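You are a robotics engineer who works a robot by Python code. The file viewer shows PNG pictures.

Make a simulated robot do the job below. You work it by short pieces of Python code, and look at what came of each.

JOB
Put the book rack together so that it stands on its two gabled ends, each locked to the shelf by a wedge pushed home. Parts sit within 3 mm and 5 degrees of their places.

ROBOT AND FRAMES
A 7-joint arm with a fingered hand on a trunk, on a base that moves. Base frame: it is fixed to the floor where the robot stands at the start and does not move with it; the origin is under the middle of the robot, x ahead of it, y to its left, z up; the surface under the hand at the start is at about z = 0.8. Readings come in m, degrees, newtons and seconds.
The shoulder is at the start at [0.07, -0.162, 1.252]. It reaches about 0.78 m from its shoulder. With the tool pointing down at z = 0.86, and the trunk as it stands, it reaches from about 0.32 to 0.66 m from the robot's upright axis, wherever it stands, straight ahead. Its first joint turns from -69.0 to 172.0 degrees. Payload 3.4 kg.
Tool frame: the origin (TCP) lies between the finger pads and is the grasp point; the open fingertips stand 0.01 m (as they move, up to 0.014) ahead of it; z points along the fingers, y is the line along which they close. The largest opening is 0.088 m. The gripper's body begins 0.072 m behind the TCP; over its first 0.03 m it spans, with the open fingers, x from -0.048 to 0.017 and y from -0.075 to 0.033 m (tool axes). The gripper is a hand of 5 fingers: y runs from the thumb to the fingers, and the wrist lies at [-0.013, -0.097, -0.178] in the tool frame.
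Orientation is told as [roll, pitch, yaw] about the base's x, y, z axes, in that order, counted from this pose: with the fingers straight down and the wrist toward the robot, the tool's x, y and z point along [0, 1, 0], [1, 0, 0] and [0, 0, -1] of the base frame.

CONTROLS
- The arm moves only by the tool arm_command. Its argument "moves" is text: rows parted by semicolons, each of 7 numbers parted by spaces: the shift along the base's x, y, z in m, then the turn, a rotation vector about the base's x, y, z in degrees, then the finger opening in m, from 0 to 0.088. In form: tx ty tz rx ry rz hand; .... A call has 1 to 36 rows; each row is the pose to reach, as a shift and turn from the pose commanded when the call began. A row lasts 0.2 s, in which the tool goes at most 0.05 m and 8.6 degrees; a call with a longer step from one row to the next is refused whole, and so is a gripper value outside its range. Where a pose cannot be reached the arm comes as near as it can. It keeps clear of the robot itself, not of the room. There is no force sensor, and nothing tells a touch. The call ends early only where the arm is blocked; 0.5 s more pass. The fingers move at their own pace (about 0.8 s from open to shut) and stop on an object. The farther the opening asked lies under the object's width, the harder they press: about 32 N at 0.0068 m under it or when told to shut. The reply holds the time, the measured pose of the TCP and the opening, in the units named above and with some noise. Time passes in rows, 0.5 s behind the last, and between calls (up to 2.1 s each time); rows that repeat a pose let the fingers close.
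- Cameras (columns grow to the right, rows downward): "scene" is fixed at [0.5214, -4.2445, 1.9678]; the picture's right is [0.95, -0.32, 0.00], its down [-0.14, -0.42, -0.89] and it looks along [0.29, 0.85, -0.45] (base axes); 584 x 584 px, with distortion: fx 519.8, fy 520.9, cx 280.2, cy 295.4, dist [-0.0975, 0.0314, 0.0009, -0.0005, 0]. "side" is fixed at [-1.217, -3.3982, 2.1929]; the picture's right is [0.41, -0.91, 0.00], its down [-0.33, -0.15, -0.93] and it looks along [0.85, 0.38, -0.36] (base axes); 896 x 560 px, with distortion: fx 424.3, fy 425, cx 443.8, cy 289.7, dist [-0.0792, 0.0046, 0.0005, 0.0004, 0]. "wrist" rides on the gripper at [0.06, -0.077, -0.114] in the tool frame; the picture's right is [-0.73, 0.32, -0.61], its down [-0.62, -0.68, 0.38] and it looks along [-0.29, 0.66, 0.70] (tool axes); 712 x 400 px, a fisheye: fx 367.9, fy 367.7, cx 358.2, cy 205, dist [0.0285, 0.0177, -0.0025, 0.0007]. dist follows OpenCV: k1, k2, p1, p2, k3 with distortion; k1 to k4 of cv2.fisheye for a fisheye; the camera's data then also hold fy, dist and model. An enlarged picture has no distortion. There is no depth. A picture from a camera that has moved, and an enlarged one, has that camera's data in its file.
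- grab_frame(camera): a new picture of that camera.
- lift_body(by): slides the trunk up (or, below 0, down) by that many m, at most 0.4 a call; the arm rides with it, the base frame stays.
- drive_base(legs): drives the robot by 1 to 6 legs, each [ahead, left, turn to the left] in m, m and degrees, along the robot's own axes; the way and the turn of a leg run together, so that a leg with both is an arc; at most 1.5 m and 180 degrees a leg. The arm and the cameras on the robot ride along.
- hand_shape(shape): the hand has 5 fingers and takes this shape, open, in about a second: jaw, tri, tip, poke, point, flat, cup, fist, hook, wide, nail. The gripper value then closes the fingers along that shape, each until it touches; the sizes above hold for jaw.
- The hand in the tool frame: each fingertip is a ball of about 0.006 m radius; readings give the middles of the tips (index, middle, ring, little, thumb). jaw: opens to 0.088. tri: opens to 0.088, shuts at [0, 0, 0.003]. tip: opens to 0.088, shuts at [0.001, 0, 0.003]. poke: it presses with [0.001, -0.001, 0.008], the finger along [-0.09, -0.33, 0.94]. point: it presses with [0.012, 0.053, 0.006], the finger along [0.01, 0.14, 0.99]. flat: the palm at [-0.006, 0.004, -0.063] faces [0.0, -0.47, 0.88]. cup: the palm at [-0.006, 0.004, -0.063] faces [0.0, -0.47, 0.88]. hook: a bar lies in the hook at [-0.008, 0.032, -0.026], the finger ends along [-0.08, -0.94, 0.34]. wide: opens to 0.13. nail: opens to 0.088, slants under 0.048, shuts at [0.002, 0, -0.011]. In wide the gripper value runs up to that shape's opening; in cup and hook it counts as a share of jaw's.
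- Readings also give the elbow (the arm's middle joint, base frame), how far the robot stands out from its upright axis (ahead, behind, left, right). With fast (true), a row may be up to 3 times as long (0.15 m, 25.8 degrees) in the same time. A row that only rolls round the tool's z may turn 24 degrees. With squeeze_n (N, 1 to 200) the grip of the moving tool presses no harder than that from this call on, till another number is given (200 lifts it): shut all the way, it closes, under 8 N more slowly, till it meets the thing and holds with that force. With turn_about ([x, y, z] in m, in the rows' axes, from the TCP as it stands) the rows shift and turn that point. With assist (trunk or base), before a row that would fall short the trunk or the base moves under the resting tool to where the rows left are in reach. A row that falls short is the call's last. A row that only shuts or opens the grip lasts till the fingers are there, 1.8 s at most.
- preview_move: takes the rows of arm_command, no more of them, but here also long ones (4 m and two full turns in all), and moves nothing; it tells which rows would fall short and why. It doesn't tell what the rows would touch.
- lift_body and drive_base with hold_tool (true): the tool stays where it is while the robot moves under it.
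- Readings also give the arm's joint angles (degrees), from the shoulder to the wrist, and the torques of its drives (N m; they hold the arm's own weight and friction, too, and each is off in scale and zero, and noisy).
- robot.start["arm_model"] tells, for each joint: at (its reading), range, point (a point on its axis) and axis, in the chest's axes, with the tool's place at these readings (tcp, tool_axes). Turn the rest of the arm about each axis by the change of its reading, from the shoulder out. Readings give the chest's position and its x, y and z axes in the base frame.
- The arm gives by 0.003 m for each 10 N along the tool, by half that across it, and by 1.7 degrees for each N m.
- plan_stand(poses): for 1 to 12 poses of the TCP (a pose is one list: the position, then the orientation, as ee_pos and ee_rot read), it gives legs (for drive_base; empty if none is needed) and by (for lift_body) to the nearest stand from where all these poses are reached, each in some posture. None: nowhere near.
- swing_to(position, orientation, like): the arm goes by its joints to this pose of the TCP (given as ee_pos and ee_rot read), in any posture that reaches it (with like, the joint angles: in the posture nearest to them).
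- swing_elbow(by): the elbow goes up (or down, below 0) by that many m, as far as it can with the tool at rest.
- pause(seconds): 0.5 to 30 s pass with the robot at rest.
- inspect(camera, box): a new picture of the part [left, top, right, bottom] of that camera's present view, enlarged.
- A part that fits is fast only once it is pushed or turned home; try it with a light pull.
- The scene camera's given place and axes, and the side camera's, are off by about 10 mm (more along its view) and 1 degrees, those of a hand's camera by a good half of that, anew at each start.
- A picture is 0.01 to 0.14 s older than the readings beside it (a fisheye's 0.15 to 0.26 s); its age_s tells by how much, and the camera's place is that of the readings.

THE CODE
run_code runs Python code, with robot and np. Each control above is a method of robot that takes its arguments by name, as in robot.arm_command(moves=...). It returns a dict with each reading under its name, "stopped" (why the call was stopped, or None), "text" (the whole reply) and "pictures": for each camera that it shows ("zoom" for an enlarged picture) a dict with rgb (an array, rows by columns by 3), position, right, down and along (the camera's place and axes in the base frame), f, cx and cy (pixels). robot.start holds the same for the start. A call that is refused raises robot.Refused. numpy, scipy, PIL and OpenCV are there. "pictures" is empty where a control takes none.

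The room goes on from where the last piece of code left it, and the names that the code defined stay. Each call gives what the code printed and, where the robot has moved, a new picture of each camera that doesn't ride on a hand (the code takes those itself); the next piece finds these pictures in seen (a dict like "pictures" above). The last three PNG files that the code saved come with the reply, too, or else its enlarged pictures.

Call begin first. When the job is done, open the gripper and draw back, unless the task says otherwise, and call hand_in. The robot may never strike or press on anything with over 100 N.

Request:
begin()

```text
The code runs in /workdir/runs/start0.
time: 0.0
ee_pos: [0.4575, -0.3002, 1.1165]
ee_rot: [0.1, 0.0, 0.0]
width: 0.0874
shape: jaw
fingertips: [[0.0054, 0.0492, 0.0021], [-0.009, 0.0502, 0.0026], [-0.0233, 0.0503, 0.0003], [-0.0363, 0.0481, -0.0162], [0.0006, -0.0492, 0.0008]]
joint angles: [-19.2, 146.7, -10.8, 121.7, 66.4, -9.1, 79.9]
joint torques: [7.91, 6.13, 2.55, -3.14, -0.08, 0.06, -0.01]
elbow: [0.1795, -0.3346, 1.4815]
trunk travel left (down, up): [-0.738, 0.202]
robot x, y, heading: [-0.0012, 0.0021, 0.1]
stands out: [0.523, 0.261, 0.261, 0.406]
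chest position: [0.0005, -0.0023, 1.2508]
chest axes: [[1.0, 0.0, -0.0004], [0.0, 1.0, 0.0019], [0.0004, -0.0019, 1.0]]
at 0 s; pictures: scene, side
```

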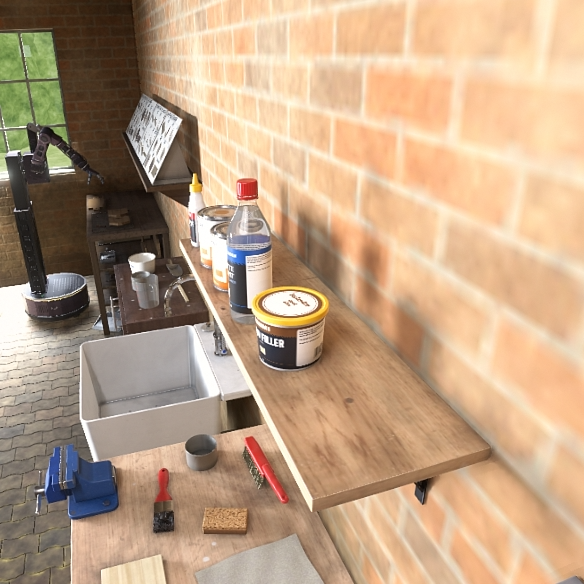

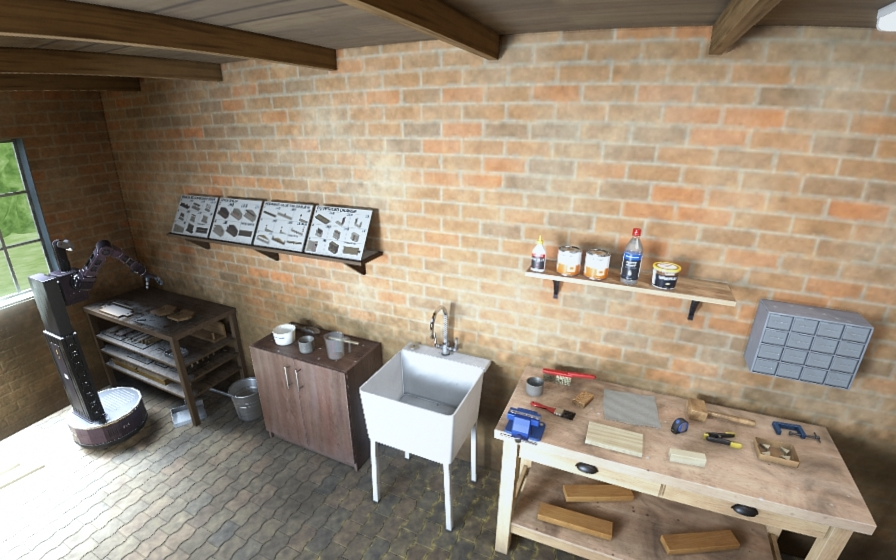

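```python
from PIL import Image
import cv2
def save(p,name):
    Image.fromarray(p['rgb']).save(name)
r=robot.grab_frame(camera='wrist')
print(r['text'])
p=r['pictures']['wrist']; print({k:v for k,v in p.items() if k!='rgb'})
save(p,'w0.png')
r=robot.inspect(camera='side',box=[80,270,250,376]); save(r['pictures']['zoom'],'z1.png')
r=robot.inspect(camera='side',box=[160,180,390,280]); save(r['pictures']['zoom'],'z2.png')
print(robot.start['arm_model'])
print(robot.start.keys())
```

```text
taken
{'position': array([ 0.3809, -0.2399,  1.2308]), 'right': array([ 0.3223, -0.7265,  0.6069]), 'down': array([-0.6822, -0.6227, -0.3832]), 'along': array([ 0.6563, -0.2905, -0.6963]), 'f': 367.9, 'cx': 358.2, 'cy': 205.0, 'fy': 367.7, 'dist': array([ 0.0285,  0.0177, -0.0025,  0.0007]), 'model': 'fisheye', 'age_s': 0.214}
{'at': [-19.18, 146.73, -10.76, 121.71, 66.43, -9.14, 79.92], 'range': [[-66.0, 170.0], [-23.0, 147.0], [-147.0, 147.0], [2.0, 144.0], [-164.0, 164.0], [-81.0, 81.0], [-172.0, 172.0]], 'point': [[0.0695, -0.0928, 0.0002], [0.0695, -0.1593, 0.0003], [0.0949, -0.21, 0.0736], [0.1798, -0.3328, 0.2327], [0.2513, -0.3356, 0.1811], [0.3608, -0.3082, 0.0441], [0.3939, -0.3083, 0.0001]], 'axis': [[0.0, -1.0, 0.0019], [-0.9446, 0.0006, 0.3281], [0.2743, -0.5472, 0.7908], [0.3533, 0.8222, 0.4463], [0.6166, 0.1541, -0.772], [0.7861, -0.1735, 0.5933], [0.602, -0.0024, -0.7985]], 'slides': [False, False, False, False, False, False, False], 'tcp': [0.4577, -0.2961, -0.1338], 'tool_axes': [[0.0002, 1.0, -0.0028], [1.0, -0.0002, 0.0003], [0.0003, -0.0028, -1.0]]}
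dict_keys(['stopped', 'text', 'time', 'ee_pos', 'ee_rot', 'width', 'shape', 'fingertips', 'joint angles', 'joint torques', 'elbow', 'trunk travel left (down, up)', 'robot x, y, heading', 'stands out', 'chest position', 'chest axes', 'pictures', 'arm_model'])
at 0 s; pictures: w0.png, z1.png, z2.png
```

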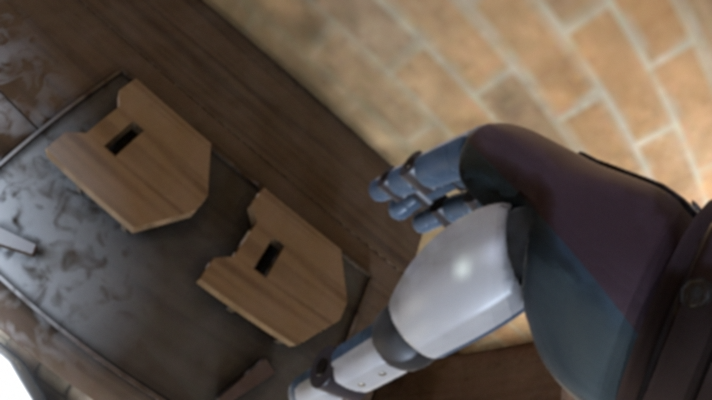

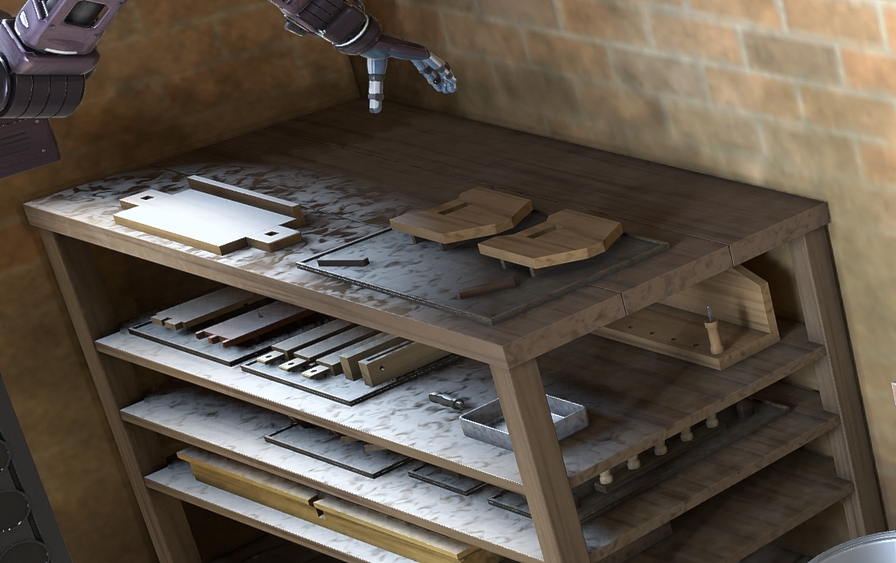

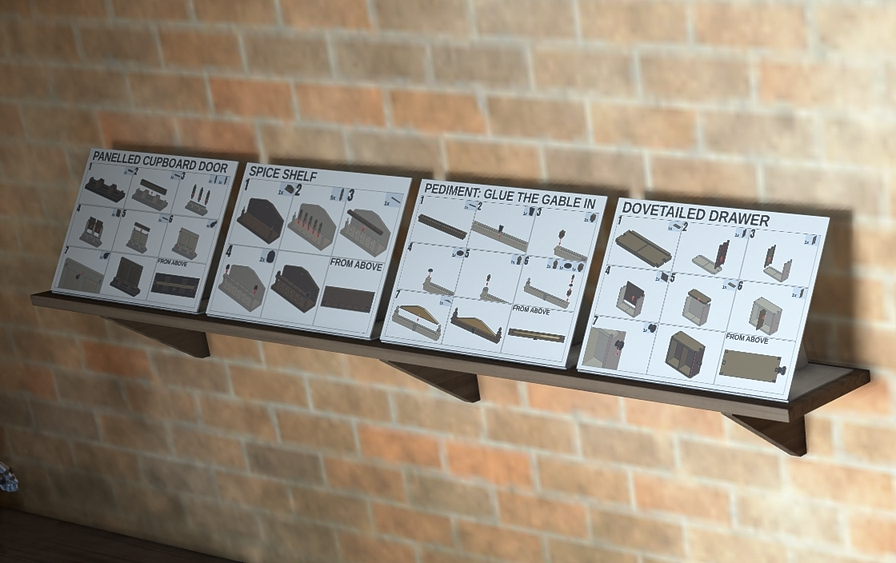

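```python
r=robot.inspect(camera='side',box=[92,293,162,337]); save(r['pictures']['zoom'],'z1.png'); print({k:v for k,v in r['pictures']['zoom'].items() if k!='rgb'})
r=robot.inspect(camera='side',box=[135,295,210,342]); save(r['pictures']['zoom'],'z2.png')
r=robot.inspect(camera='scene',box=[75,170,170,250]); save(r['pictures']['zoom'],'z3.png')
```

```text
{'position': array([-1.217 , -3.3982,  2.1929]), 'right': array([ 0.4098, -0.9122,  0.    ]), 'down': array([-0.3319, -0.1491, -0.9315]), 'along': array([ 0.8496,  0.3817, -0.3639]), 'f': 4646.4, 'cx': 4102.0, 'cy': -10.7, 'age_s': 0.103}
at 0 s; pictures: z1.png, z2.png, z3.png
```

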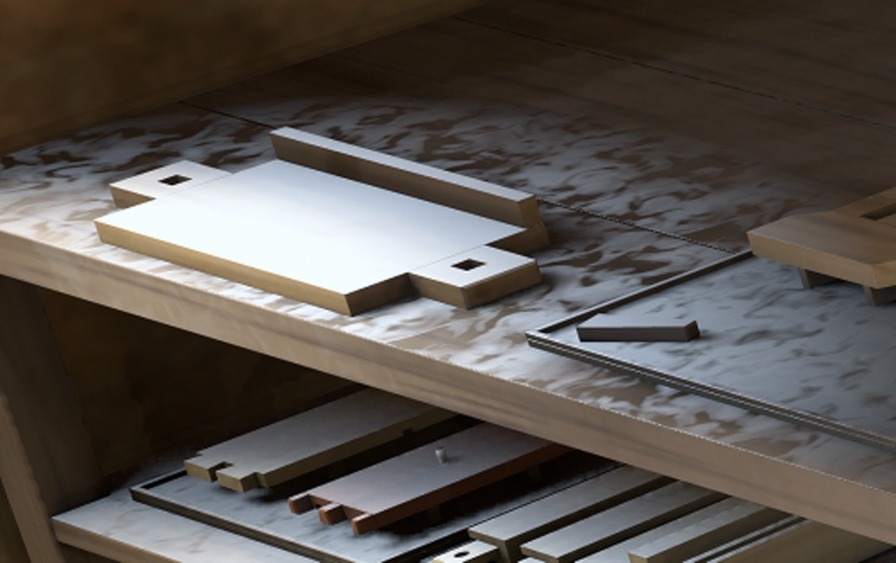

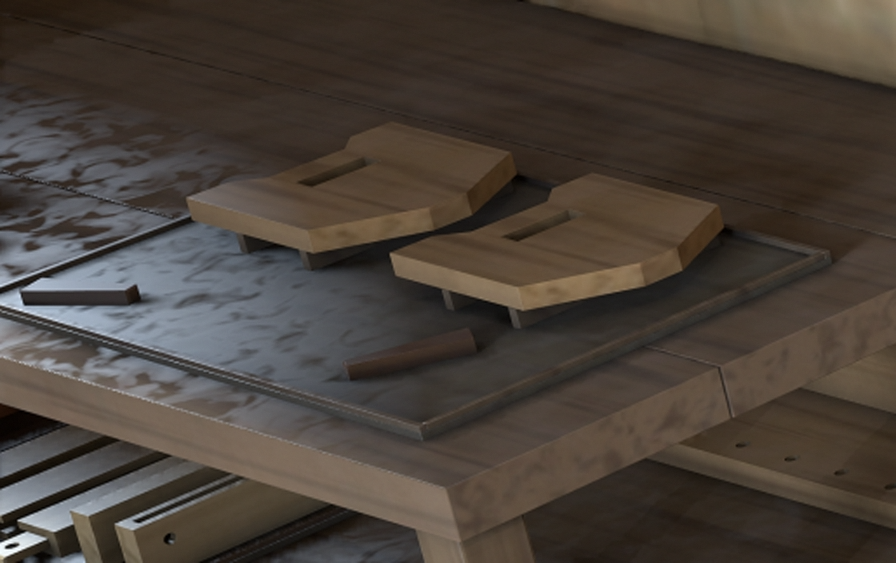

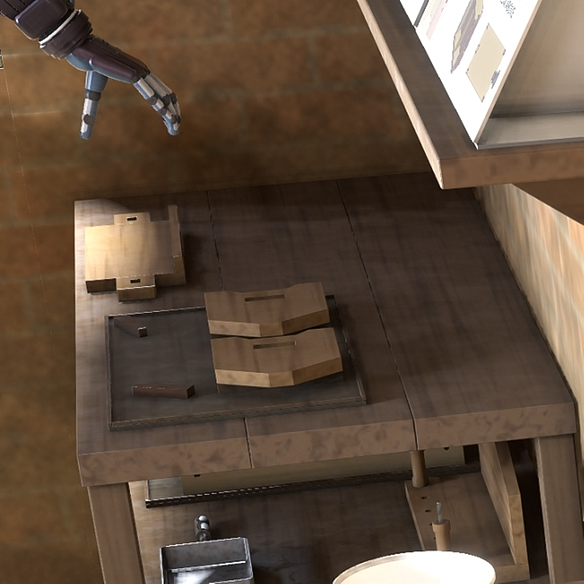

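```python
helpers = r'''
import numpy as np, cv2, pickle, time
from PIL import Image, ImageDraw
from scipy.spatial.transform import Rotation as Rot
from scipy.optimize import least_squares
np.set_printoptions(precision=4, suppress=True, linewidth=150)
R0=np.array([[0,1,0],[1,0,0],[0,0,-1.]])
def rpy2R(e): return Rot.from_euler('xyz',e,degrees=True).as_matrix()@R0
def R2rpy(R): return Rot.from_matrix(R@R0.T).as_euler('xyz',degrees=True)
def rv(v): return Rot.from_rotvec(np.radians(v)).as_matrix()
def unit(v): v=np.array(v,float); return v/np.linalg.norm(v)
def camR(p):
    M=np.array([p['right'],p['down'],p['along']],float)
    U,S,Vt=np.linalg.svd(M); return U@Vt
def proj(p,X):
    X=np.atleast_2d(np.array(X,float)); c=(X-np.array(p['position']))@camR(p).T
    f=p['f']; fy=p.get('fy',f)
    if p.get('model')=='fisheye':
        r=np.hypot(c[:,0],c[:,1]); th=np.arctan2(r,c[:,2]); k=p['dist']
        td=th*(1+k[0]*th**2+k[1]*th**4+k[2]*th**6+k[3]*th**8); s=td/np.maximum(r,1e-12)
        return np.stack([p['cx']+f*c[:,0]*s,p['cy']+fy*c[:,1]*s],1)
    x=c[:,0]/c[:,2]; y=c[:,1]/c[:,2]
    if p.get('dist') is not None:
        k1,k2,p1,p2,k3=p['dist']; r2=x*x+y*y; d=1+k1*r2+k2*r2**2+k3*r2**3
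        x,y=x*d+2*p1*x*y+p2*(r2+2*x*x), y*d+p1*(r2+2*y*y)+2*p2*x*y
    return np.stack([p['cx']+f*x,p['cy']+fy*y],1)
def ray(p,uv):
    f=p['f']; fy=p.get('fy',f); x=(uv[0]-p['cx'])/f; y=(uv[1]-p['cy'])/fy
    if p.get('model')=='fisheye':
        td=np.hypot(x,y); th=td; k=p['dist']
        for i in range(20): th=td/(1+k[0]*th**2+k[1]*th**4+k[2]*th**6+k[3]*th**8)
        c=np.array([np.sin(th)*x/max(td,1e-12),np.sin(th)*y/max(td,1e-12),np.cos(th)])
    else:
        if p.get('dist') is not None:
            q=cv2.undistortPoints(np.array([[[x,y]]],float),np.eye(3),np.array(p['dist'],float))[0,0]; x,y=q
        c=unit([x,y,1])
    return camR(p).T@c
def onz(p,uv,z):
    d=ray(p,uv); o=np.array(p['position']); return o+d*(z-o[2])/d[2]
def onplane(p,uv,P0,n):
    d=ray(p,uv); o=np.array(p['position']); return o+d*np.dot(np.array(P0)-o,n)/np.dot(d,n)
def tri(obs):
    A=np.zeros((3,3)); b=np.zeros(3)
    for p,uv in obs:
        d=ray(p,uv); M=np.eye(3)-np.outer(d,d); A+=M; b+=M@np.array(p['position'])
    X=np.linalg.solve(A,b)
    return X,[float(np.linalg.norm(proj(p,X)[0]-uv)) for p,uv in obs]
def save(p,name,s=1,gamma=1):
    a=p['rgb'] if isinstance(p,dict) else p
    if gamma!=1: a=(255*(a/255.)**gamma).astype(np.uint8)
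    im=Image.fromarray(a)
    if s!=1: im=im.resize((int(im.width*s),int(im.height*s)),Image.BICUBIC)
    im.save(name)
'''
open('helpers.py','w').write(helpers); exec(helpers)
W0=p
r=robot.inspect(camera='side',box=[92,293,162,337]); zs=r['pictures']['zoom']
for uv in [(96,222),(348,294),(285,160),(530,230),(176,180),(468,265),(578,328),(695,322)]:
    print(uv,onz(zs,uv,0.82))
for uv in [(47,152),(135,80),(211,143),(207,200),(133,232),(124,138),(198,282),(262,188),(344,250),(345,315),(290,345),(268,258)]:
    print(uv,onz(W0,uv,0.84))
print(robot.start['text'])
```

```text
(96, 222) [0.3873 0.4835 0.82  ]
(348, 294) [0.388  0.1844 0.82  ]
(285, 160) [0.5101 0.4836 0.82  ]
(530, 230) [0.5066 0.1837 0.82  ]
(176, 180) [0.4552 0.5158 0.82  ]
(468, 265) [0.4517 0.1599 0.82  ]
(578, 328) [ 0.4194 -0.0192  0.82  ]
(695, 322) [ 0.4583 -0.0824  0.82  ]
(47, 152) [ 0.5122 -0.0527  0.84  ]
(135, 80) [ 0.661  -0.0499  0.84  ]
(211, 143) [ 0.6641 -0.1829  0.84  ]
(207, 200) [ 0.5966 -0.2263  0.84  ]
(133, 232) [ 0.5091 -0.1853  0.84  ]
(124, 138) [ 0.5882 -0.1023  0.84  ]
(198, 282) [ 0.5096 -0.273   0.84  ]
(262, 188) [ 0.661 -0.271  0.84 ]
(344, 250) [ 0.6662 -0.4126  0.84  ]
(345, 315) [ 0.5839 -0.4526  0.84  ]
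(290, 345) [ 0.5092 -0.4007  0.84  ]
(268, 258) [ 0.5857 -0.3262  0.84  ]
time: 0.0
ee_pos: [0.4575, -0.3002, 1.1165]
ee_rot: [0.1, 0.0, 0.0]
width: 0.0874
shape: jaw
fingertips: [[0.0054, 0.0492, 0.0021], [-0.009, 0.0502, 0.0026], [-0.0233, 0.0503, 0.0003], [-0.0363, 0.0481, -0.0162], [0.0006, -0.0492, 0.0008]]
joint angles: [-19.2, 146.7, -10.8, 121.7, 66.4, -9.1, 79.9]
joint torques: [7.91, 6.13, 2.55, -3.14, -0.08, 0.06, -0.01]
elbow: [0.1795, -0.3346, 1.4815]
trunk travel left (down, up): [-0.738, 0.202]
robot x, y, heading: [-0.0012, 0.0021, 0.1]
stands out: [0.523, 0.261, 0.261, 0.406]
chest position: [0.0005, -0.0023, 1.2508]
chest axes: [[1.0, 0.0, -0.0004], [0.0, 1.0, 0.0019], [0.0004, -0.0019, 1.0]]
at 0 s; pictures: 008_zoom.png
```

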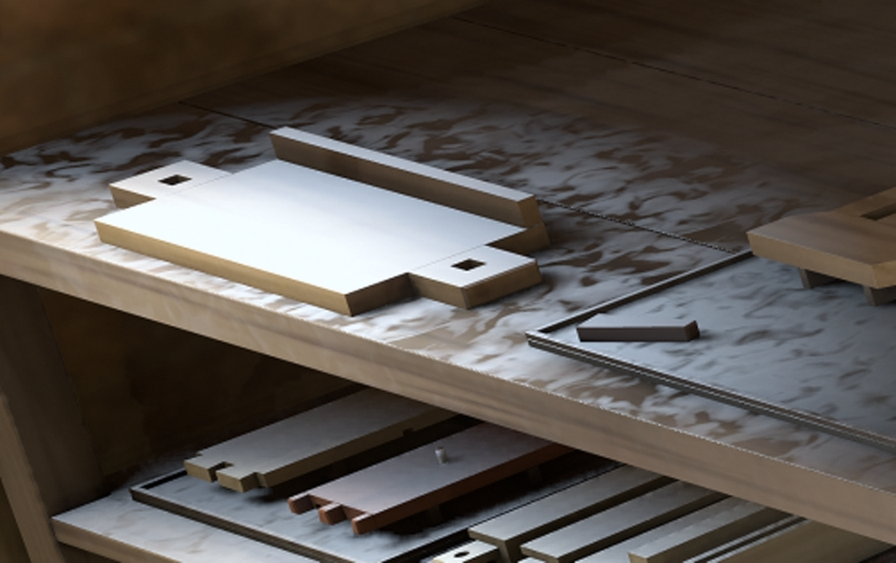

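```python
h2 = r'''
class S: pass
def sync(r):
    S.last=r; S.p=np.array(r['ee_pos']); S.R=rpy2R(r['ee_rot'])
def brief(r):
    print('t',r['time'],'pos',r['ee_pos'],'rot',r['ee_rot'],'w',r['width'],'stop',r['stopped'],'\n  q',r['joint angles'],'tq',r['joint torques'],'elb',r['elbow'],'base',r['robot x, y, heading'],'chest',r['chest position'])
def mkrows(way,step=0.04,ang=7.5,hold=0):
    rows=[]; p=S.p.copy(); R=S.R.copy(); w=S.w
    for (p1,R1,w1) in way:
        p1=p if p1 is None else np.array(p1,float); R1=R if R1 is None else R1; w1=w if w1 is None else w1
        dv=Rot.from_matrix(R1@R.T).as_rotvec()
        n=max(1,int(np.ceil(max(np.linalg.norm(p1-p)/step,np.degrees(np.linalg.norm(dv))/ang)-1e-9)))
        for i in range(1,n+1):
            rows.append((p+(p1-p)*i/n,Rot.from_rotvec(dv*i/n).as_matrix()@R,w+(w1-w)*i/n))
        p,R,w=p1,R1,w1
    rows+= [rows[-1]]*hold
    return rows
def rowtxt(rows):
    return '; '.join(' '.join('%.5f'%v for v in list(p-S.p)+list(np.degrees(Rot.from_matrix(R@S.R.T).as_rotvec()))+[w]) for p,R,w in rows)
def path(way,step=0.04,ang=7.5,hold=0,q=False,**kw):
    rows=mkrows(way,step,ang,hold)
    while rows:
        ch,rows=rows[:36],rows[36:]
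        r=robot.arm_command(moves=rowtxt(ch),**kw); S.last=r
        if r['stopped'] or 'short' in r['text']:
            print('!!',r['text']); sync(r); S.w=ch[-1][2]; S.bad=True; return r
        S.p,S.R,S.w=ch[-1]
    S.bad=False
    if not q:
        brief(r); print('  err mm',(np.array(r['ee_pos'])-S.p)*1000,'deg',np.degrees(Rot.from_matrix(rpy2R(r['ee_rot'])@S.R.T).as_rotvec()))
    return r
def go(p=None,R=None,w=None,**kw): return path([(p,R,w)],**kw)
def prev(way):
    rows=[]; p,R,w=S.p,S.R,S.w
    for p1,R1,w1 in way:
        p=p if p1 is None else np.array(p1,float); R=R if R1 is None else R1
        rows.append((p,R,min(w,0.088)))
    r=robot.preview_move(moves=rowtxt(rows)); print(r['text']); return r
def grab(name=None,cam='wrist',s=1):
    r=robot.grab_frame(camera=cam); p=r['pictures'][cam]; p['ee']=(np.array(S.last['ee_pos']),rpy2R(S.last['ee_rot'])); p['cmd']=(S.p.copy(),S.R.copy())
    if name: save(p,name+'.png',s); PICS[name]=p
    return p
def zoom(cam,box,name=None,gamma=1):
    r=robot.inspect(camera=cam,box=[int(round(b)) for b in box]); p=r['pictures']['zoom']; p['ee']=(np.array(S.last['ee_pos']),rpy2R(S.last['ee_rot'])); p['cmd']=(S.p.copy(),S.R.copy())
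    if name: save(p,name+'.png',gamma=gamma); PICS[name]=p
    return p
'''
open('h2.py','w').write(h2); exec(h2); PICS={}
sync(robot.start); S.w=0.088
r=robot.grab_frame(camera='wrist'); print(r.keys())
r=prev([((0.40,-0.2,1.10),rpy2R([0,20,0]),None)])
r=prev([((0.40,-0.2,1.10),rpy2R([15,35,0]),None)])
print(r.keys())
```

```text
dict_keys(['stopped', 'text', 'taken', 'pictures'])
every row is in reach
fingertips at the last pose, as now bent (base frame): [[0.446, -0.194, 1.082], [0.447, -0.208, 1.08], [0.448, -0.222, 1.083], [0.451, -0.235, 1.099], [0.353, -0.199, 1.117]]
every row is in reach
fingertips at the last pose, as now bent (base frame): [[0.44, -0.194, 1.072], [0.439, -0.207, 1.067], [0.438, -0.221, 1.067], [0.444, -0.238, 1.078], [0.359, -0.199, 1.128]]
dict_keys(['stopped', 'text', 'every row is in reach', 'fingertips at the last pose, as now bent (base frame)', 'pictures'])
at 0 s; pictures: scene, side
```

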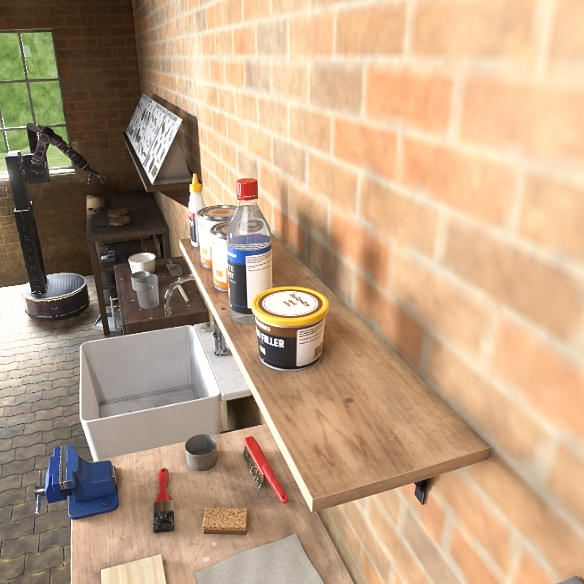

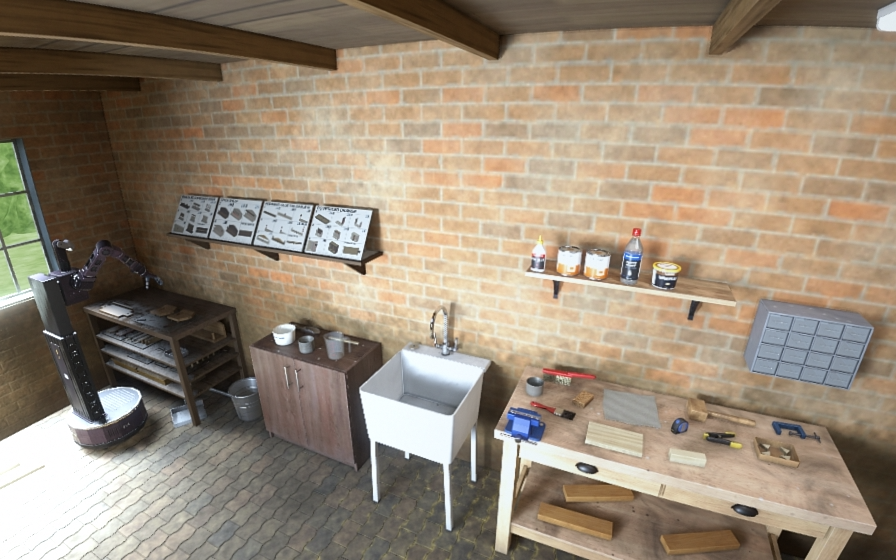

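```python
go((0.40,-0.30,1.07),rpy2R([0,25,0]),hold=2); grab('a1',s=1.5)
go((0.40,-0.12,1.07),rpy2R([0,25,0]),hold=2); grab('a2',s=1.5)
prev([((0.40,0.2,1.07),rpy2R([0,25,0]),None)])
prev([((0.40,0.2,1.07),rpy2R([0,25,45]),None)])
```

```text
t 1.6 pos [0.4018, -0.2993, 1.0725] rot [0.0, 25.1, 0.0] w 0.0877 stop None 
  q [-26.5, 134.0, 3.0, 116.3, 110.6, -39.6, 33.6] tq [7.45, 6.85, 3.97, -2.68, 0.03, 0.04, -0.09] elb [0.1945, -0.3814, 1.4308] base [-0.0012, 0.0021, 0.1] chest [0.0005, -0.0024, 1.2506]
  err mm [1.8 0.7 2.5] deg [-0.   0.1 -0. ]
t 3.3 pos [0.4021, -0.1201, 1.0685] rot [0.0, 25.1, 0.0] w 0.0877 stop None 
  q [-49.7, 143.5, 42.6, 123.8, 94.6, -53.8, 76.2] tq [10.51, 2.66, 3.94, -1.64, -0.08, 0.1, -0.01] elb [0.2821, -0.3284, 1.404] base [-0.0012, 0.0021, 0.1] chest [0.0009, -0.0019, 1.2506]
  err mm [ 2.1 -0.1 -1.5] deg [-0.   0.1 -0. ]
would fall short: row 1 (row 1: joint 1, 2 at its end (1 is at the shoulder); short by 0.255 m and 0.0 degrees; another posture of the arm reaches the last pose; with assist the robot looks for a place from which the rows are in reach)
fingertips at the last pose, as now bent (base frame): [[0.444, 0.206, 1.048], [0.445, 0.192, 1.047], [0.446, 0.178, 1.049], [0.451, 0.165, 1.065], [0.355, 0.201, 1.091]]
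would fall short: row 1 (row 1: joint 1, 2 at its end (1 is at the shoulder); short by 0.254 m and 35.0 degrees; another posture of the arm reaches the last pose; with assist the robot looks for a place from which the rows are in reach)
fingertips at the last pose, as now bent (base frame): [[0.428, 0.235, 1.048], [0.438, 0.226, 1.047], [0.449, 0.217, 1.049], [0.462, 0.211, 1.065], [0.368, 0.169, 1.091]]
at 3 s; pictures: scene, side, a1.png, a2.png
```

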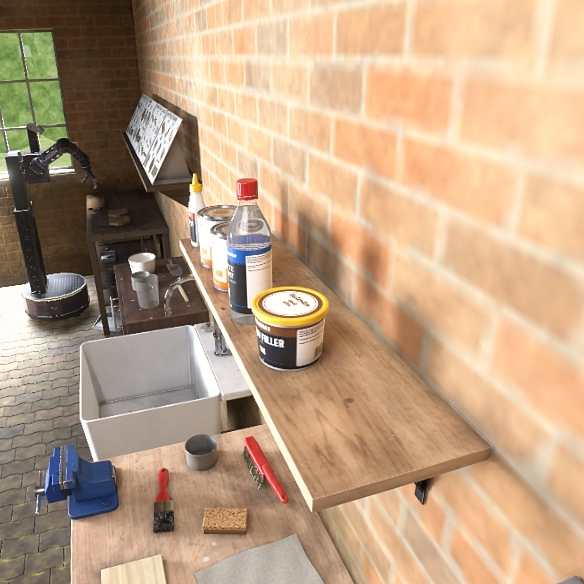

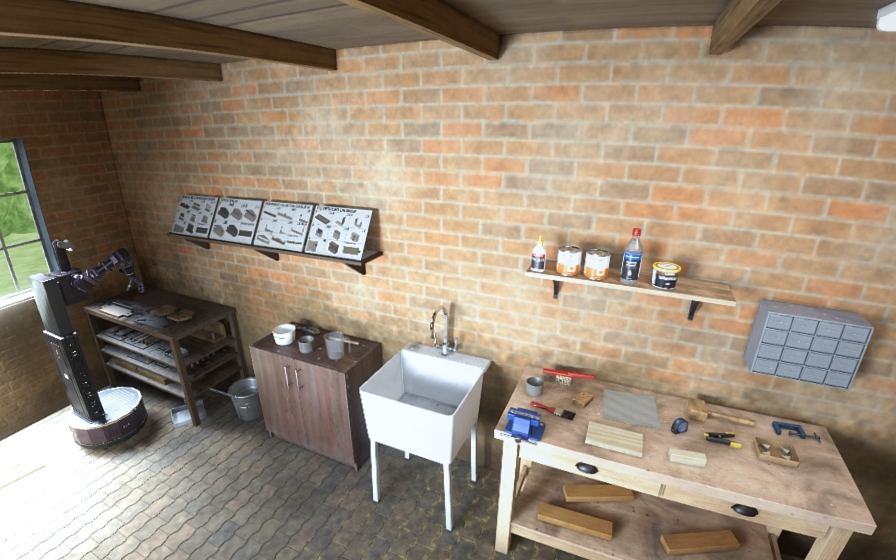

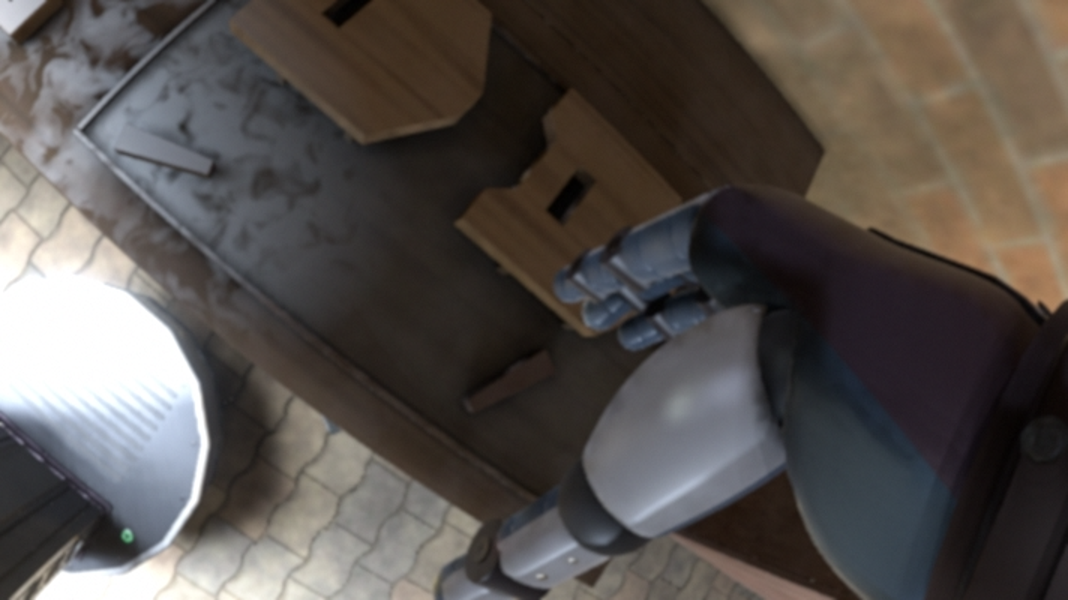

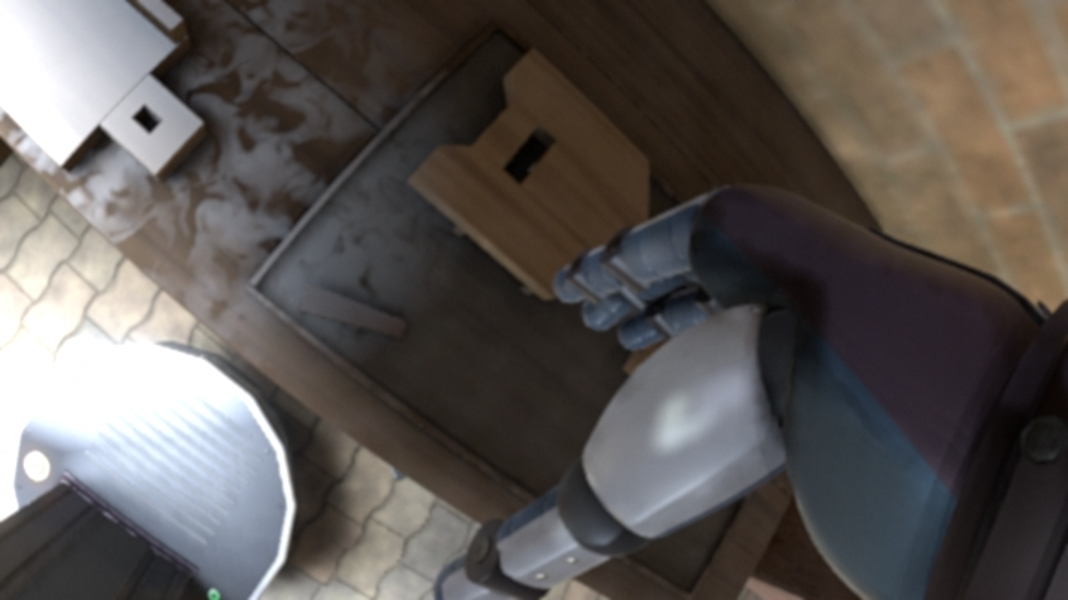

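```python
z=zoom('wrist',[250,20,450,200],'b1',gamma=0.7); print({k:v for k,v in z.items() if k!='rgb'}, z['rgb'].shape)
z=zoom('wrist',[20,0,220,130],'b2'); print(z['rgb'].shape,z['f'])
z=zoom('wrist',[180,170,300,245],'b3',gamma=0.7); print(z['rgb'].shape,z['f'])
```

```text
{'position': array([ 0.3805, -0.0603,  1.2036]), 'right': array([ 0.5485, -0.7266,  0.4138]), 'down': array([-0.7804, -0.6225, -0.0588]), 'along': array([ 0.3003, -0.2906, -0.9084]), 'f': 1178.7, 'cx': 386.4, 'cy': 694.5, 'age_s': 0.196, 'ee': (array([ 0.4021, -0.1201,  1.0685]), array([[ 0.    ,  0.9056, -0.4242],
       [ 1.    ,  0.    ,  0.    ],
       [ 0.    , -0.4242, -0.9056]])), 'cmd': (array([ 0.4 , -0.12,  1.07]), array([[ 0.    ,  0.9063, -0.4226],
       [ 1.    ,  0.    , -0.    ],
       [ 0.    , -0.4226, -0.9063]]))} (712, 712, 3)
(712, 712, 3) 702.1
(712, 712, 3) 1955.4
at 3 s; pictures: b1.png, b2.png, b3.png
```

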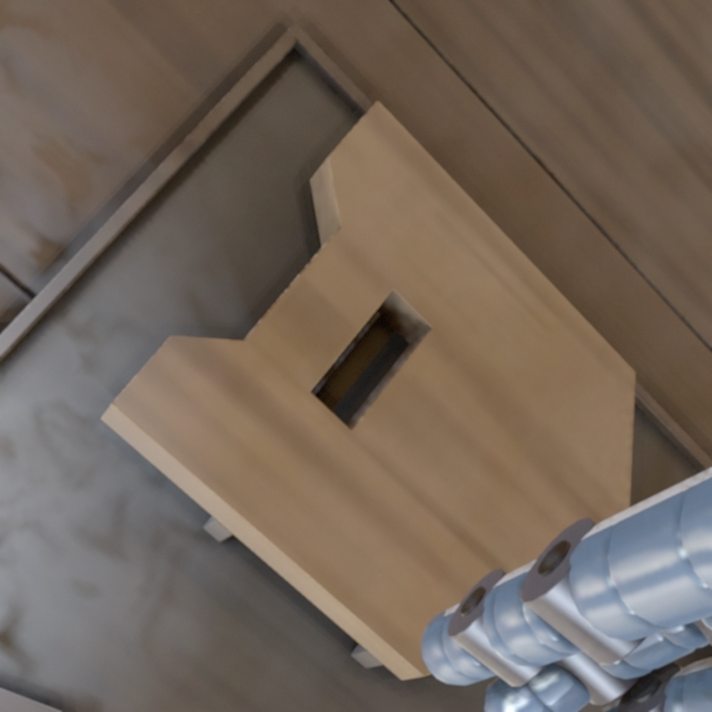

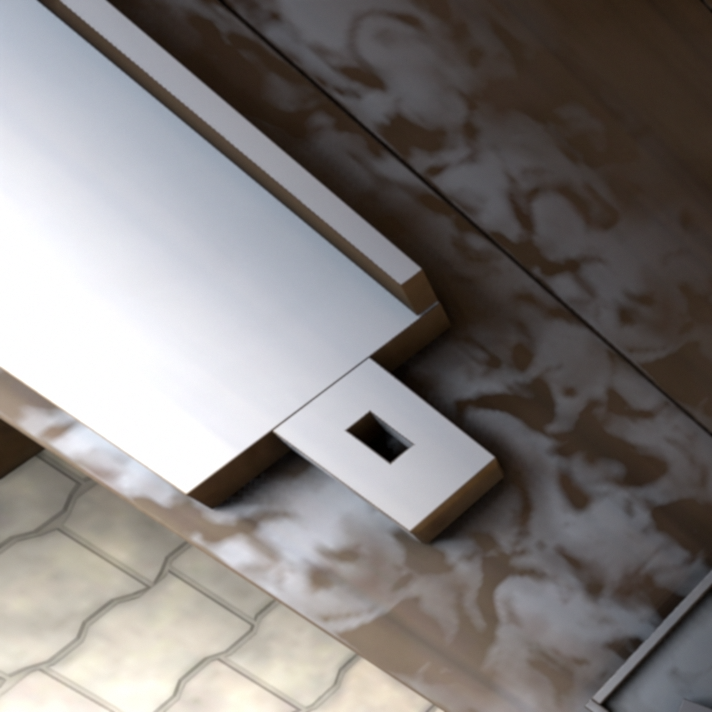

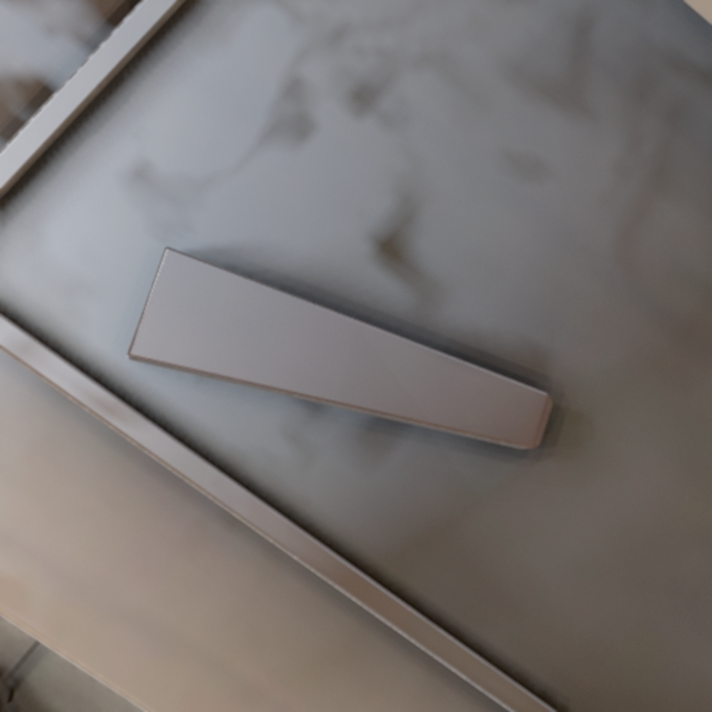

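```python
for i in range(4):
    r=robot.pause(seconds=0.5); g=robot.grab_frame(camera='wrist')['pictures']['wrist']; print(r['ee_pos'],r['ee_rot'],r['joint angles'],r['joint torques'],g['position'],g['along'],r['chest position'])
h3=r'''
AM=robot.start['arm_model']
QAT=np.array(AM['at']); QR=np.array(AM['range']); AP=np.array(AM['point']); AX=np.array([unit(a) for a in AM['axis']])
TA=np.array(AM['tool_axes']).T; U_,_,V_=np.linalg.svd(TA); TA=U_@V_
def fk(q,full=False):
    R=np.eye(3); t=np.zeros(3); pts=[]; axs=[]
    for i in range(7):
        pts.append(R@AP[i]+t); axs.append(R@AX[i])
        Ri=Rot.from_rotvec(AX[i]*np.radians(q[i]-QAT[i])).as_matrix()
        t=t+R@(AP[i]-Ri@AP[i]); R=R@Ri
    p=R@np.array(AM['tcp'])+t
    return (p,R@TA,np.array(pts),np.array(axs)) if full else (p,R@TA)
def ik(p,R,q0,chest=None,yaw=0,margin=3,iters=100):
    if chest is None: chest=np.array(S.last['chest position']); yaw=S.last['robot x, y, heading'][2]
    C=rv([0,0,yaw]); p=C.T@(np.array(p)-chest); R=C.T@R
    q=np.array(q0,float); lo=QR[:,0]+margin; hi=QR[:,1]-margin; q=np.clip(q,lo,hi)
    for it in range(iters):
        pp,RR,pts,axs=fk(q,True)
        e=np.r_[p-pp,0.25*Rot.from_matrix(R@RR.T).as_rotvec()]
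        if np.linalg.norm(e)<2e-4: break
        J=np.vstack([np.cross(axs,pp-pts).T,0.25*axs.T])
        free=np.ones(7,bool)
        for k in range(3):
            Jf=J*free; dq=np.degrees(Jf.T@np.linalg.solve(Jf@Jf.T+1e-4*np.eye(6),e))
            bl=((q<=lo+1e-6)&(dq<0))|((q>=hi-1e-6)&(dq>0))
            if not bl.any(): break
            free&=~bl
        m=np.abs(dq).max()
        if m>15: dq*=15/m
        q=np.clip(q+dq,lo,hi)
    return q,np.linalg.norm(e),(pts@C.T+chest)
def iks(p,R,n=20,**kw):
    out=[]; rng=np.random.default_rng(0)
    for i in range(n):
        q,e,pts=ik(p,R,rng.uniform(QR[:,0],QR[:,1]),**kw)
        if e<1e-3: out.append((np.minimum(q-QR[:,0],QR[:,1]-q).min(),q,pts))
    out.sort(key=lambda a:-a[0]); return out
'''
open('h3.py','w').write(h3); exec(h3)
p_,R_=fk(r['joint angles']); print(p_+r['chest position'],R2rpy(R_))
print(fk([0,0,0,0,0,0,0],True))
```

```text
[0.4036, -0.1193, 1.0685] [0.0, 25.1, 0.0] [-49.6, 143.5, 42.6, 123.7, 94.7, -53.8, 76.1] [10.05, 2.46, 4.07, -1.98, -0.15, 0.02, 0.01] [ 0.3802 -0.0613  1.2052] [ 0.3002 -0.2908 -0.9085] [0.0008, -0.0018, 1.2506]
[0.4036, -0.1193, 1.0685] [0.0, 25.1, 0.0] [-49.6, 143.5, 42.6, 123.7, 94.7, -53.8, 76.1] [10.08, 2.22, 3.89, -1.75, -0.17, 0.0, 0.0] [ 0.3802 -0.0613  1.2052] [ 0.3003 -0.2908 -0.9085] [0.0009, -0.0018, 1.2506]
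[0.4036, -0.1194, 1.0685] [0.0, 25.1, 0.0] [-49.6, 143.5, 42.6, 123.7, 94.7, -53.8, 76.1] [10.11, 2.14, 4.1, -1.89, -0.12, 0.04, -0.02] [ 0.3802 -0.0613  1.2052] [ 0.3002 -0.2909 -0.9085] [0.0009, -0.0018, 1.2506]
[0.4036, -0.1194, 1.0685] [0.0, 25.1, 0.0] [-49.6, 143.5, 42.6, 123.7, 94.7, -53.8, 76.1] [9.97, 2.35, 4.21, -1.96, -0.09, -0.02, -0.02] [ 0.3802 -0.0613  1.2052] [ 0.3002 -0.2908 -0.9085] [0.0009, -0.0018, 1.2506]
[ 0.4028 -0.1185  1.0683] [-0.1656 25.0502 -0.1213]
(array([ 0.0404, -0.1481, -0.7701]), array([[-0.0001,  0.799 , -0.6014],
       [ 1.    , -0.001 , -0.0015],
       [-0.0017, -0.6014, -0.799 ]]), array([[ 0.0695, -0.0928,  0.0002],
       [ 0.0695, -0.1593,  0.0003],
       [ 0.0695, -0.1595, -0.0924],
       [ 0.0982, -0.1599, -0.3087],
       [ 0.0697, -0.16  , -0.3922],
       [ 0.0699, -0.1604, -0.5697],
       [ 0.0699, -0.1604, -0.6247]]), array([[ 0.    , -1.    ,  0.0019],
       [-1.    , -0.    , -0.0004],
       [ 0.0004, -0.0018, -1.    ],
       [ 0.0001, -1.    ,  0.0018],
       [ 0.0005, -0.0018, -1.    ],
       [ 0.0001, -1.    ,  0.0019],
       [ 0.0005, -0.0018, -1.    ]]))
at 5 s; pictures: scene, side
```

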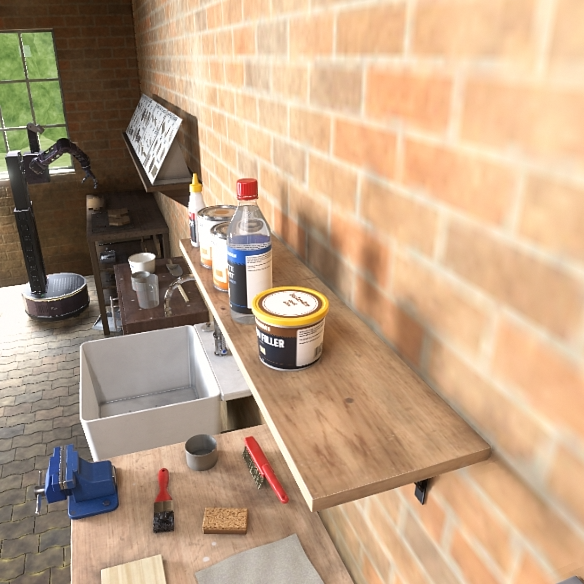

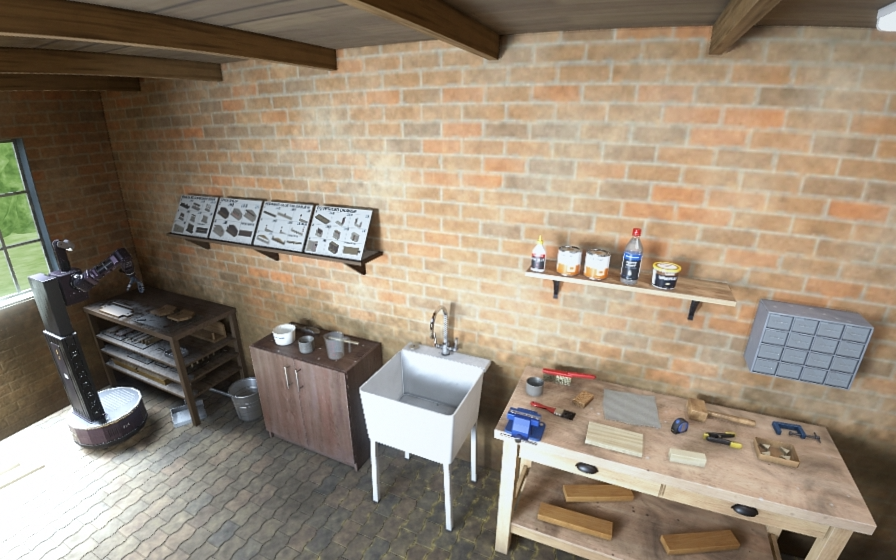

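```python
h4=r'''
CP0=np.array([0.06,-0.077,-0.114])
def tag(p):
    L=S.last; p['ee']=(np.array(L['ee_pos']),rpy2R(L['ee_rot'])); p['cmd']=(S.p.copy(),S.R.copy())
    p['q']=np.array(L['joint angles']); p['chest']=np.array(L['chest position']); p['cax']=np.array(L['chest axes']).T; p['base']=np.array(L['robot x, y, heading']); p['w']=L['width']
    return p
def grab(name=None,cam='wrist',s=1,gamma=1):
    p=tag(robot.grab_frame(camera=cam)['pictures'][cam])
    if name: save(p,name+'.png',s,gamma); PICS[name]=p
    return p
def zoom(cam,box,name=None,gamma=1):
    p=tag(robot.inspect(camera=cam,box=[int(round(b)) for b in box])['pictures']['zoom']); p['cam']=cam
    if name: save(p,name+'.png',gamma=gamma); PICS[name]=p
    return p
def zoomat(cam,pts,name=None,gamma=1,pad=10,minsz=0):
    g=grab(cam=cam); uv=proj(g,pts); lo=uv.min(0)-pad; hi=uv.max(0)+pad; H,W=g['rgb'].shape[:2]
    c=(lo+hi)/2; h=np.maximum((hi-lo)/2,minsz/2); lo=np.maximum(c-h,0); hi=np.minimum(c+h,[W,H])
    return zoom(cam,[lo[0],lo[1],hi[0],hi[1]],name,gamma)
def lookpose(target,R,d,uv=(220,170)):
    dirc=ray(dict(WC,position=np.zeros(3)),uv)  # in tool frame
    return np.array(target)-R@(dirc*d)-R@CP0
def mosaic(ps,name,cols=2,size=None,gamma=1):
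    ims=[Image.fromarray(p['rgb'] if isinstance(p,dict) else p) if not isinstance(p,Image.Image) else p for p in ps]
    if size: ims=[im.resize((size,int(size*im.height/im.width)),Image.LANCZOS) for im in ims]
    w=max(i.width for i in ims); h=max(i.height for i in ims); M=Image.new('RGB',(w*cols,h*((len(ims)+cols-1)//cols)))
    for k,im in enumerate(ims): M.paste(im,((k%cols)*w,(k//cols)*h))
    save(np.array(M),name+'.png',gamma=gamma)
'''
open('h4.py','w').write(h4); exec(h4)
g=grab(); Rt=g['ee'][1]
WC=dict(g); WC.pop('rgb'); 
for k in ('right','down','along'): WC[k]=Rt.T@g[k]
print(WC['right'],WC['down'],WC['along'])
T1=np.array([0.587,-0.135,0.84])
cands=[]
for e in ([0,10,0],[0,30,0],[0,15,40],[0,30,80],[20,20,0],[0,15,-40],[0,-10,20],[-15,20,60],[0,30,120]):
    R=rpy2R(e); p=lookpose(T1,R,0.33); cands.append((p,R,None))
    o=iks(p,R,n=6); print(e,p,len(o),o[0][:2] if o else None)
```

```text
[-0.7258  0.322  -0.608 ] [-0.6234 -0.6815  0.3834] [-0.2908  0.6572  0.6954]
[0, 10, 0] [ 0.5104 -0.2124  1.016 ] 1 (np.float64(8.630332134463934), array([ -57.3697,  135.9888,   33.3484,  108.0506, -106.4524,   38.9988, -110.0972]))
[0, 30, 0] [ 0.5753 -0.2124  1.0316] 1 (np.float64(6.515781964865742), array([ 105.3762,  -16.4842,  127.1535,   64.205 , -114.4737,  -63.4932,  -39.0721]))
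[0, 15, 40] [ 0.5901 -0.2335  1.022 ] 3 (np.float64(11.107531766670974), array([ 108.5445,   -8.7392,  135.8925,   68.1783, -102.1406,  -60.3171,  -94.1358]))
[0, 30, 80] [ 0.6612 -0.16    1.0316] 0 None
[20, 20, 0] [ 0.5298 -0.2625  0.9927] 4 (np.float64(13.177510264850156), array([107.5972,  -4.7343, 133.8225,  83.7042, -90.6513, -61.8811, -67.4058]))
[0, 15, -40] [ 0.4905 -0.1552  1.022 ] 0 None
[0, -10, 20] [ 0.4893 -0.253   0.9792] 4 (np.float64(3.8770893797662325), array([-52.0569, 143.1229,  -3.2636, 115.0724, -42.9034, -28.8008, 166.933 ]))
[-15, 20, 60] [ 0.596  -0.1862  1.0404] 2 (np.float64(3.9876783825255586), array([ 115.8308,  -18.0918,  143.0123,   77.2799, -105.2003,  -49.896 , -117.194 ]))
[0, 30, 120] [ 0.6599 -0.1065  1.0316] 0 None
at 5 s; pictures: none, as the robot has not moved
```

```python
ch=np.array([0,0,1.44])
for e in ([0,0,0],[0,10,0],[0,30,0],[0,15,40],[0,20,80],[20,20,0],[0,15,-40],[0,-10,20],[-15,20,60],[0,-10,90]):
    R=rpy2R(e); p=lookpose(T1,R,0.30)
    o=iks(p,R,n=24,chest=ch); print(e,p,len(o))
    for m,q,pts in o[:3]: print('    ',round(m),np.round(q),pts[3])
```

```text
[0, 0, 0] [ 0.4977 -0.2109  0.9752] 12
     39 [ 54.  49. -97.  90.  17. -42.  82.] [ 0.2488 -0.3737  1.3056]
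     21 [  8.  16.  -6.  90.  13. -60.   6.] [ 0.1388 -0.2411  1.1491]
     18 [  8.   4.   8.  90.   8. -63.  -9.] [ 0.1414 -0.1849  1.1395]
[0, 10, 0] [ 0.5225 -0.2109  0.9886] 14
     23 [ 35.  39. -53.  81.  35. -58.  37.] [ 0.2288 -0.3363  1.2413]
     20 [  36.   40.  -55.   81. -144.   57. -142.] [ 0.2314 -0.339   1.246 ]
     16 [  79.   38. -131.   81. -135.   30.  -98.] [ 0.3187 -0.3323  1.3748]
[0, 30, 0] [ 0.5772 -0.2109  1.0017] 8
     19 [  73.   16. -128.   27.  122.  -50.    7.] [ 0.3537 -0.2239  1.3337]
     19 [  72.   -4.  123.   27. -110.  -52.  -24.] [ 0.3592 -0.1629  1.3291]
     15 [ 73.  -3. 129.  26.  63.  51. 157.] [ 0.3603 -0.1658  1.3321]
[0, 15, 40] [ 0.5964 -0.2261  0.9937] 13
     25 [  66.   23. -104.   27.  120.  -44.  -48.] [ 0.3376 -0.2539  1.316 ]
     25 [ 57.  22. -61.  27.  79. -53. -46.] [ 0.3264 -0.2508  1.2923]
     24 [ 55.  20. -47.  27.  66. -57. -47.] [ 0.3239 -0.2455  1.285 ]
[0, 20, 80] [ 0.6552 -0.1853  0.9976] 0
[20, 20, 0] [ 0.5376 -0.2525  0.9655] 10
     40 [  63.   38. -107.   47.  122.  -32.    0.] [ 0.2961 -0.3298  1.3143]
     25 [ 39.  32. -38.  47.  67. -56.   3.] [ 0.2565 -0.3085  1.2427]
     24 [ 38.  32. -37.  47.  66. -57.   3.] [ 0.2561 -0.3079  1.2419]
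[0, 15, -40] [ 0.4989 -0.1601  0.9937] 9
     15 [  82.   28. -132.   85. -123.   52.  -58.] [ 0.3476 -0.2839  1.3818]
     9 [  84.   25. -138.   85.   59.  -49.  124.] [ 0.3537 -0.2742  1.392 ]
     4 [  49.   35.  -77.   85. -145.   77.  -84.] [ 0.2765 -0.3153  1.2698]
[0, -10, 20] [ 0.5082 -0.2444  0.9576] 13
     60 [ 21.  46. -47.  78.  46. -21.   6.] [ 0.1684 -0.3672  1.2323]
     39 [  8.  24.  -5.  78.  48. -42. -31.] [ 0.1362 -0.2856  1.1649]
     34 [  8.  19.   3.  78.  45. -47. -38.] [ 0.1371 -0.2599  1.1547]
[-15, 20, 60] [ 0.6039 -0.1824  1.0117] 10
     21 [ 51.  21. -50.  49.  52. -60. -50.] [ 0.3094 -0.2516  1.2666]
     17 [  47.   18.  -38.   49. -137.   64.  126.] [ 0.304  -0.2381  1.253 ]
     12 [ 43.  11. -19.  49.  29. -69. -62.] [ 0.2986 -0.2119  1.2378]
[0, -10, 90] [ 0.6629 -0.2465  0.9576] 0
at 5 s; pictures: none, as the robot has not moved
```

```python
r=robot.lift_body(by=0.18); sync(r); brief(r)
R=rpy2R([0,0,0]); 
r=robot.swing_to(position=[0.48,-0.21,1.12],orientation=[0,0,0],like=[35,40,-50,100,20,-55,40]); sync(r); brief(r)
z=zoom('side',[40,225,230,345],'s1')
z=zoom('scene',[20,110,190,260],'s2')
```

```text
t 8.0 pos [0.4036, -0.1196, 1.2464] rot [0.0, 25.1, 0.0] w 0.0877 stop None 
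  q [-50.1, 143.3, 43.1, 123.7, 94.3, -54.2, 76.3] tq [10.59, 1.75, 4.33, -1.64, -0.05, -0.1, -0.06] elb [0.2828, -0.3281, 1.5814] base [-0.0012, 0.0021, 0.1] chest [0.0014, -0.0011, 1.4302]
t 11.6 pos [0.4806, -0.2102, 1.1192] rot [0.1, 0.2, 0.0] w 0.0877 stop None 
  q [40.2, 57.7, -55.9, 117.8, 33.7, -70.2, 56.7] tq [7.95, 4.85, 5.05, 2.12, -0.44, 0.18, 0.03] elb [0.2029, -0.4108, 1.3036] base [-0.0012, 0.0021, 0.1] chest [0.0021, -0.0031, 1.4314]
at 12 s; pictures: scene, side, s1.png, s2.png
```

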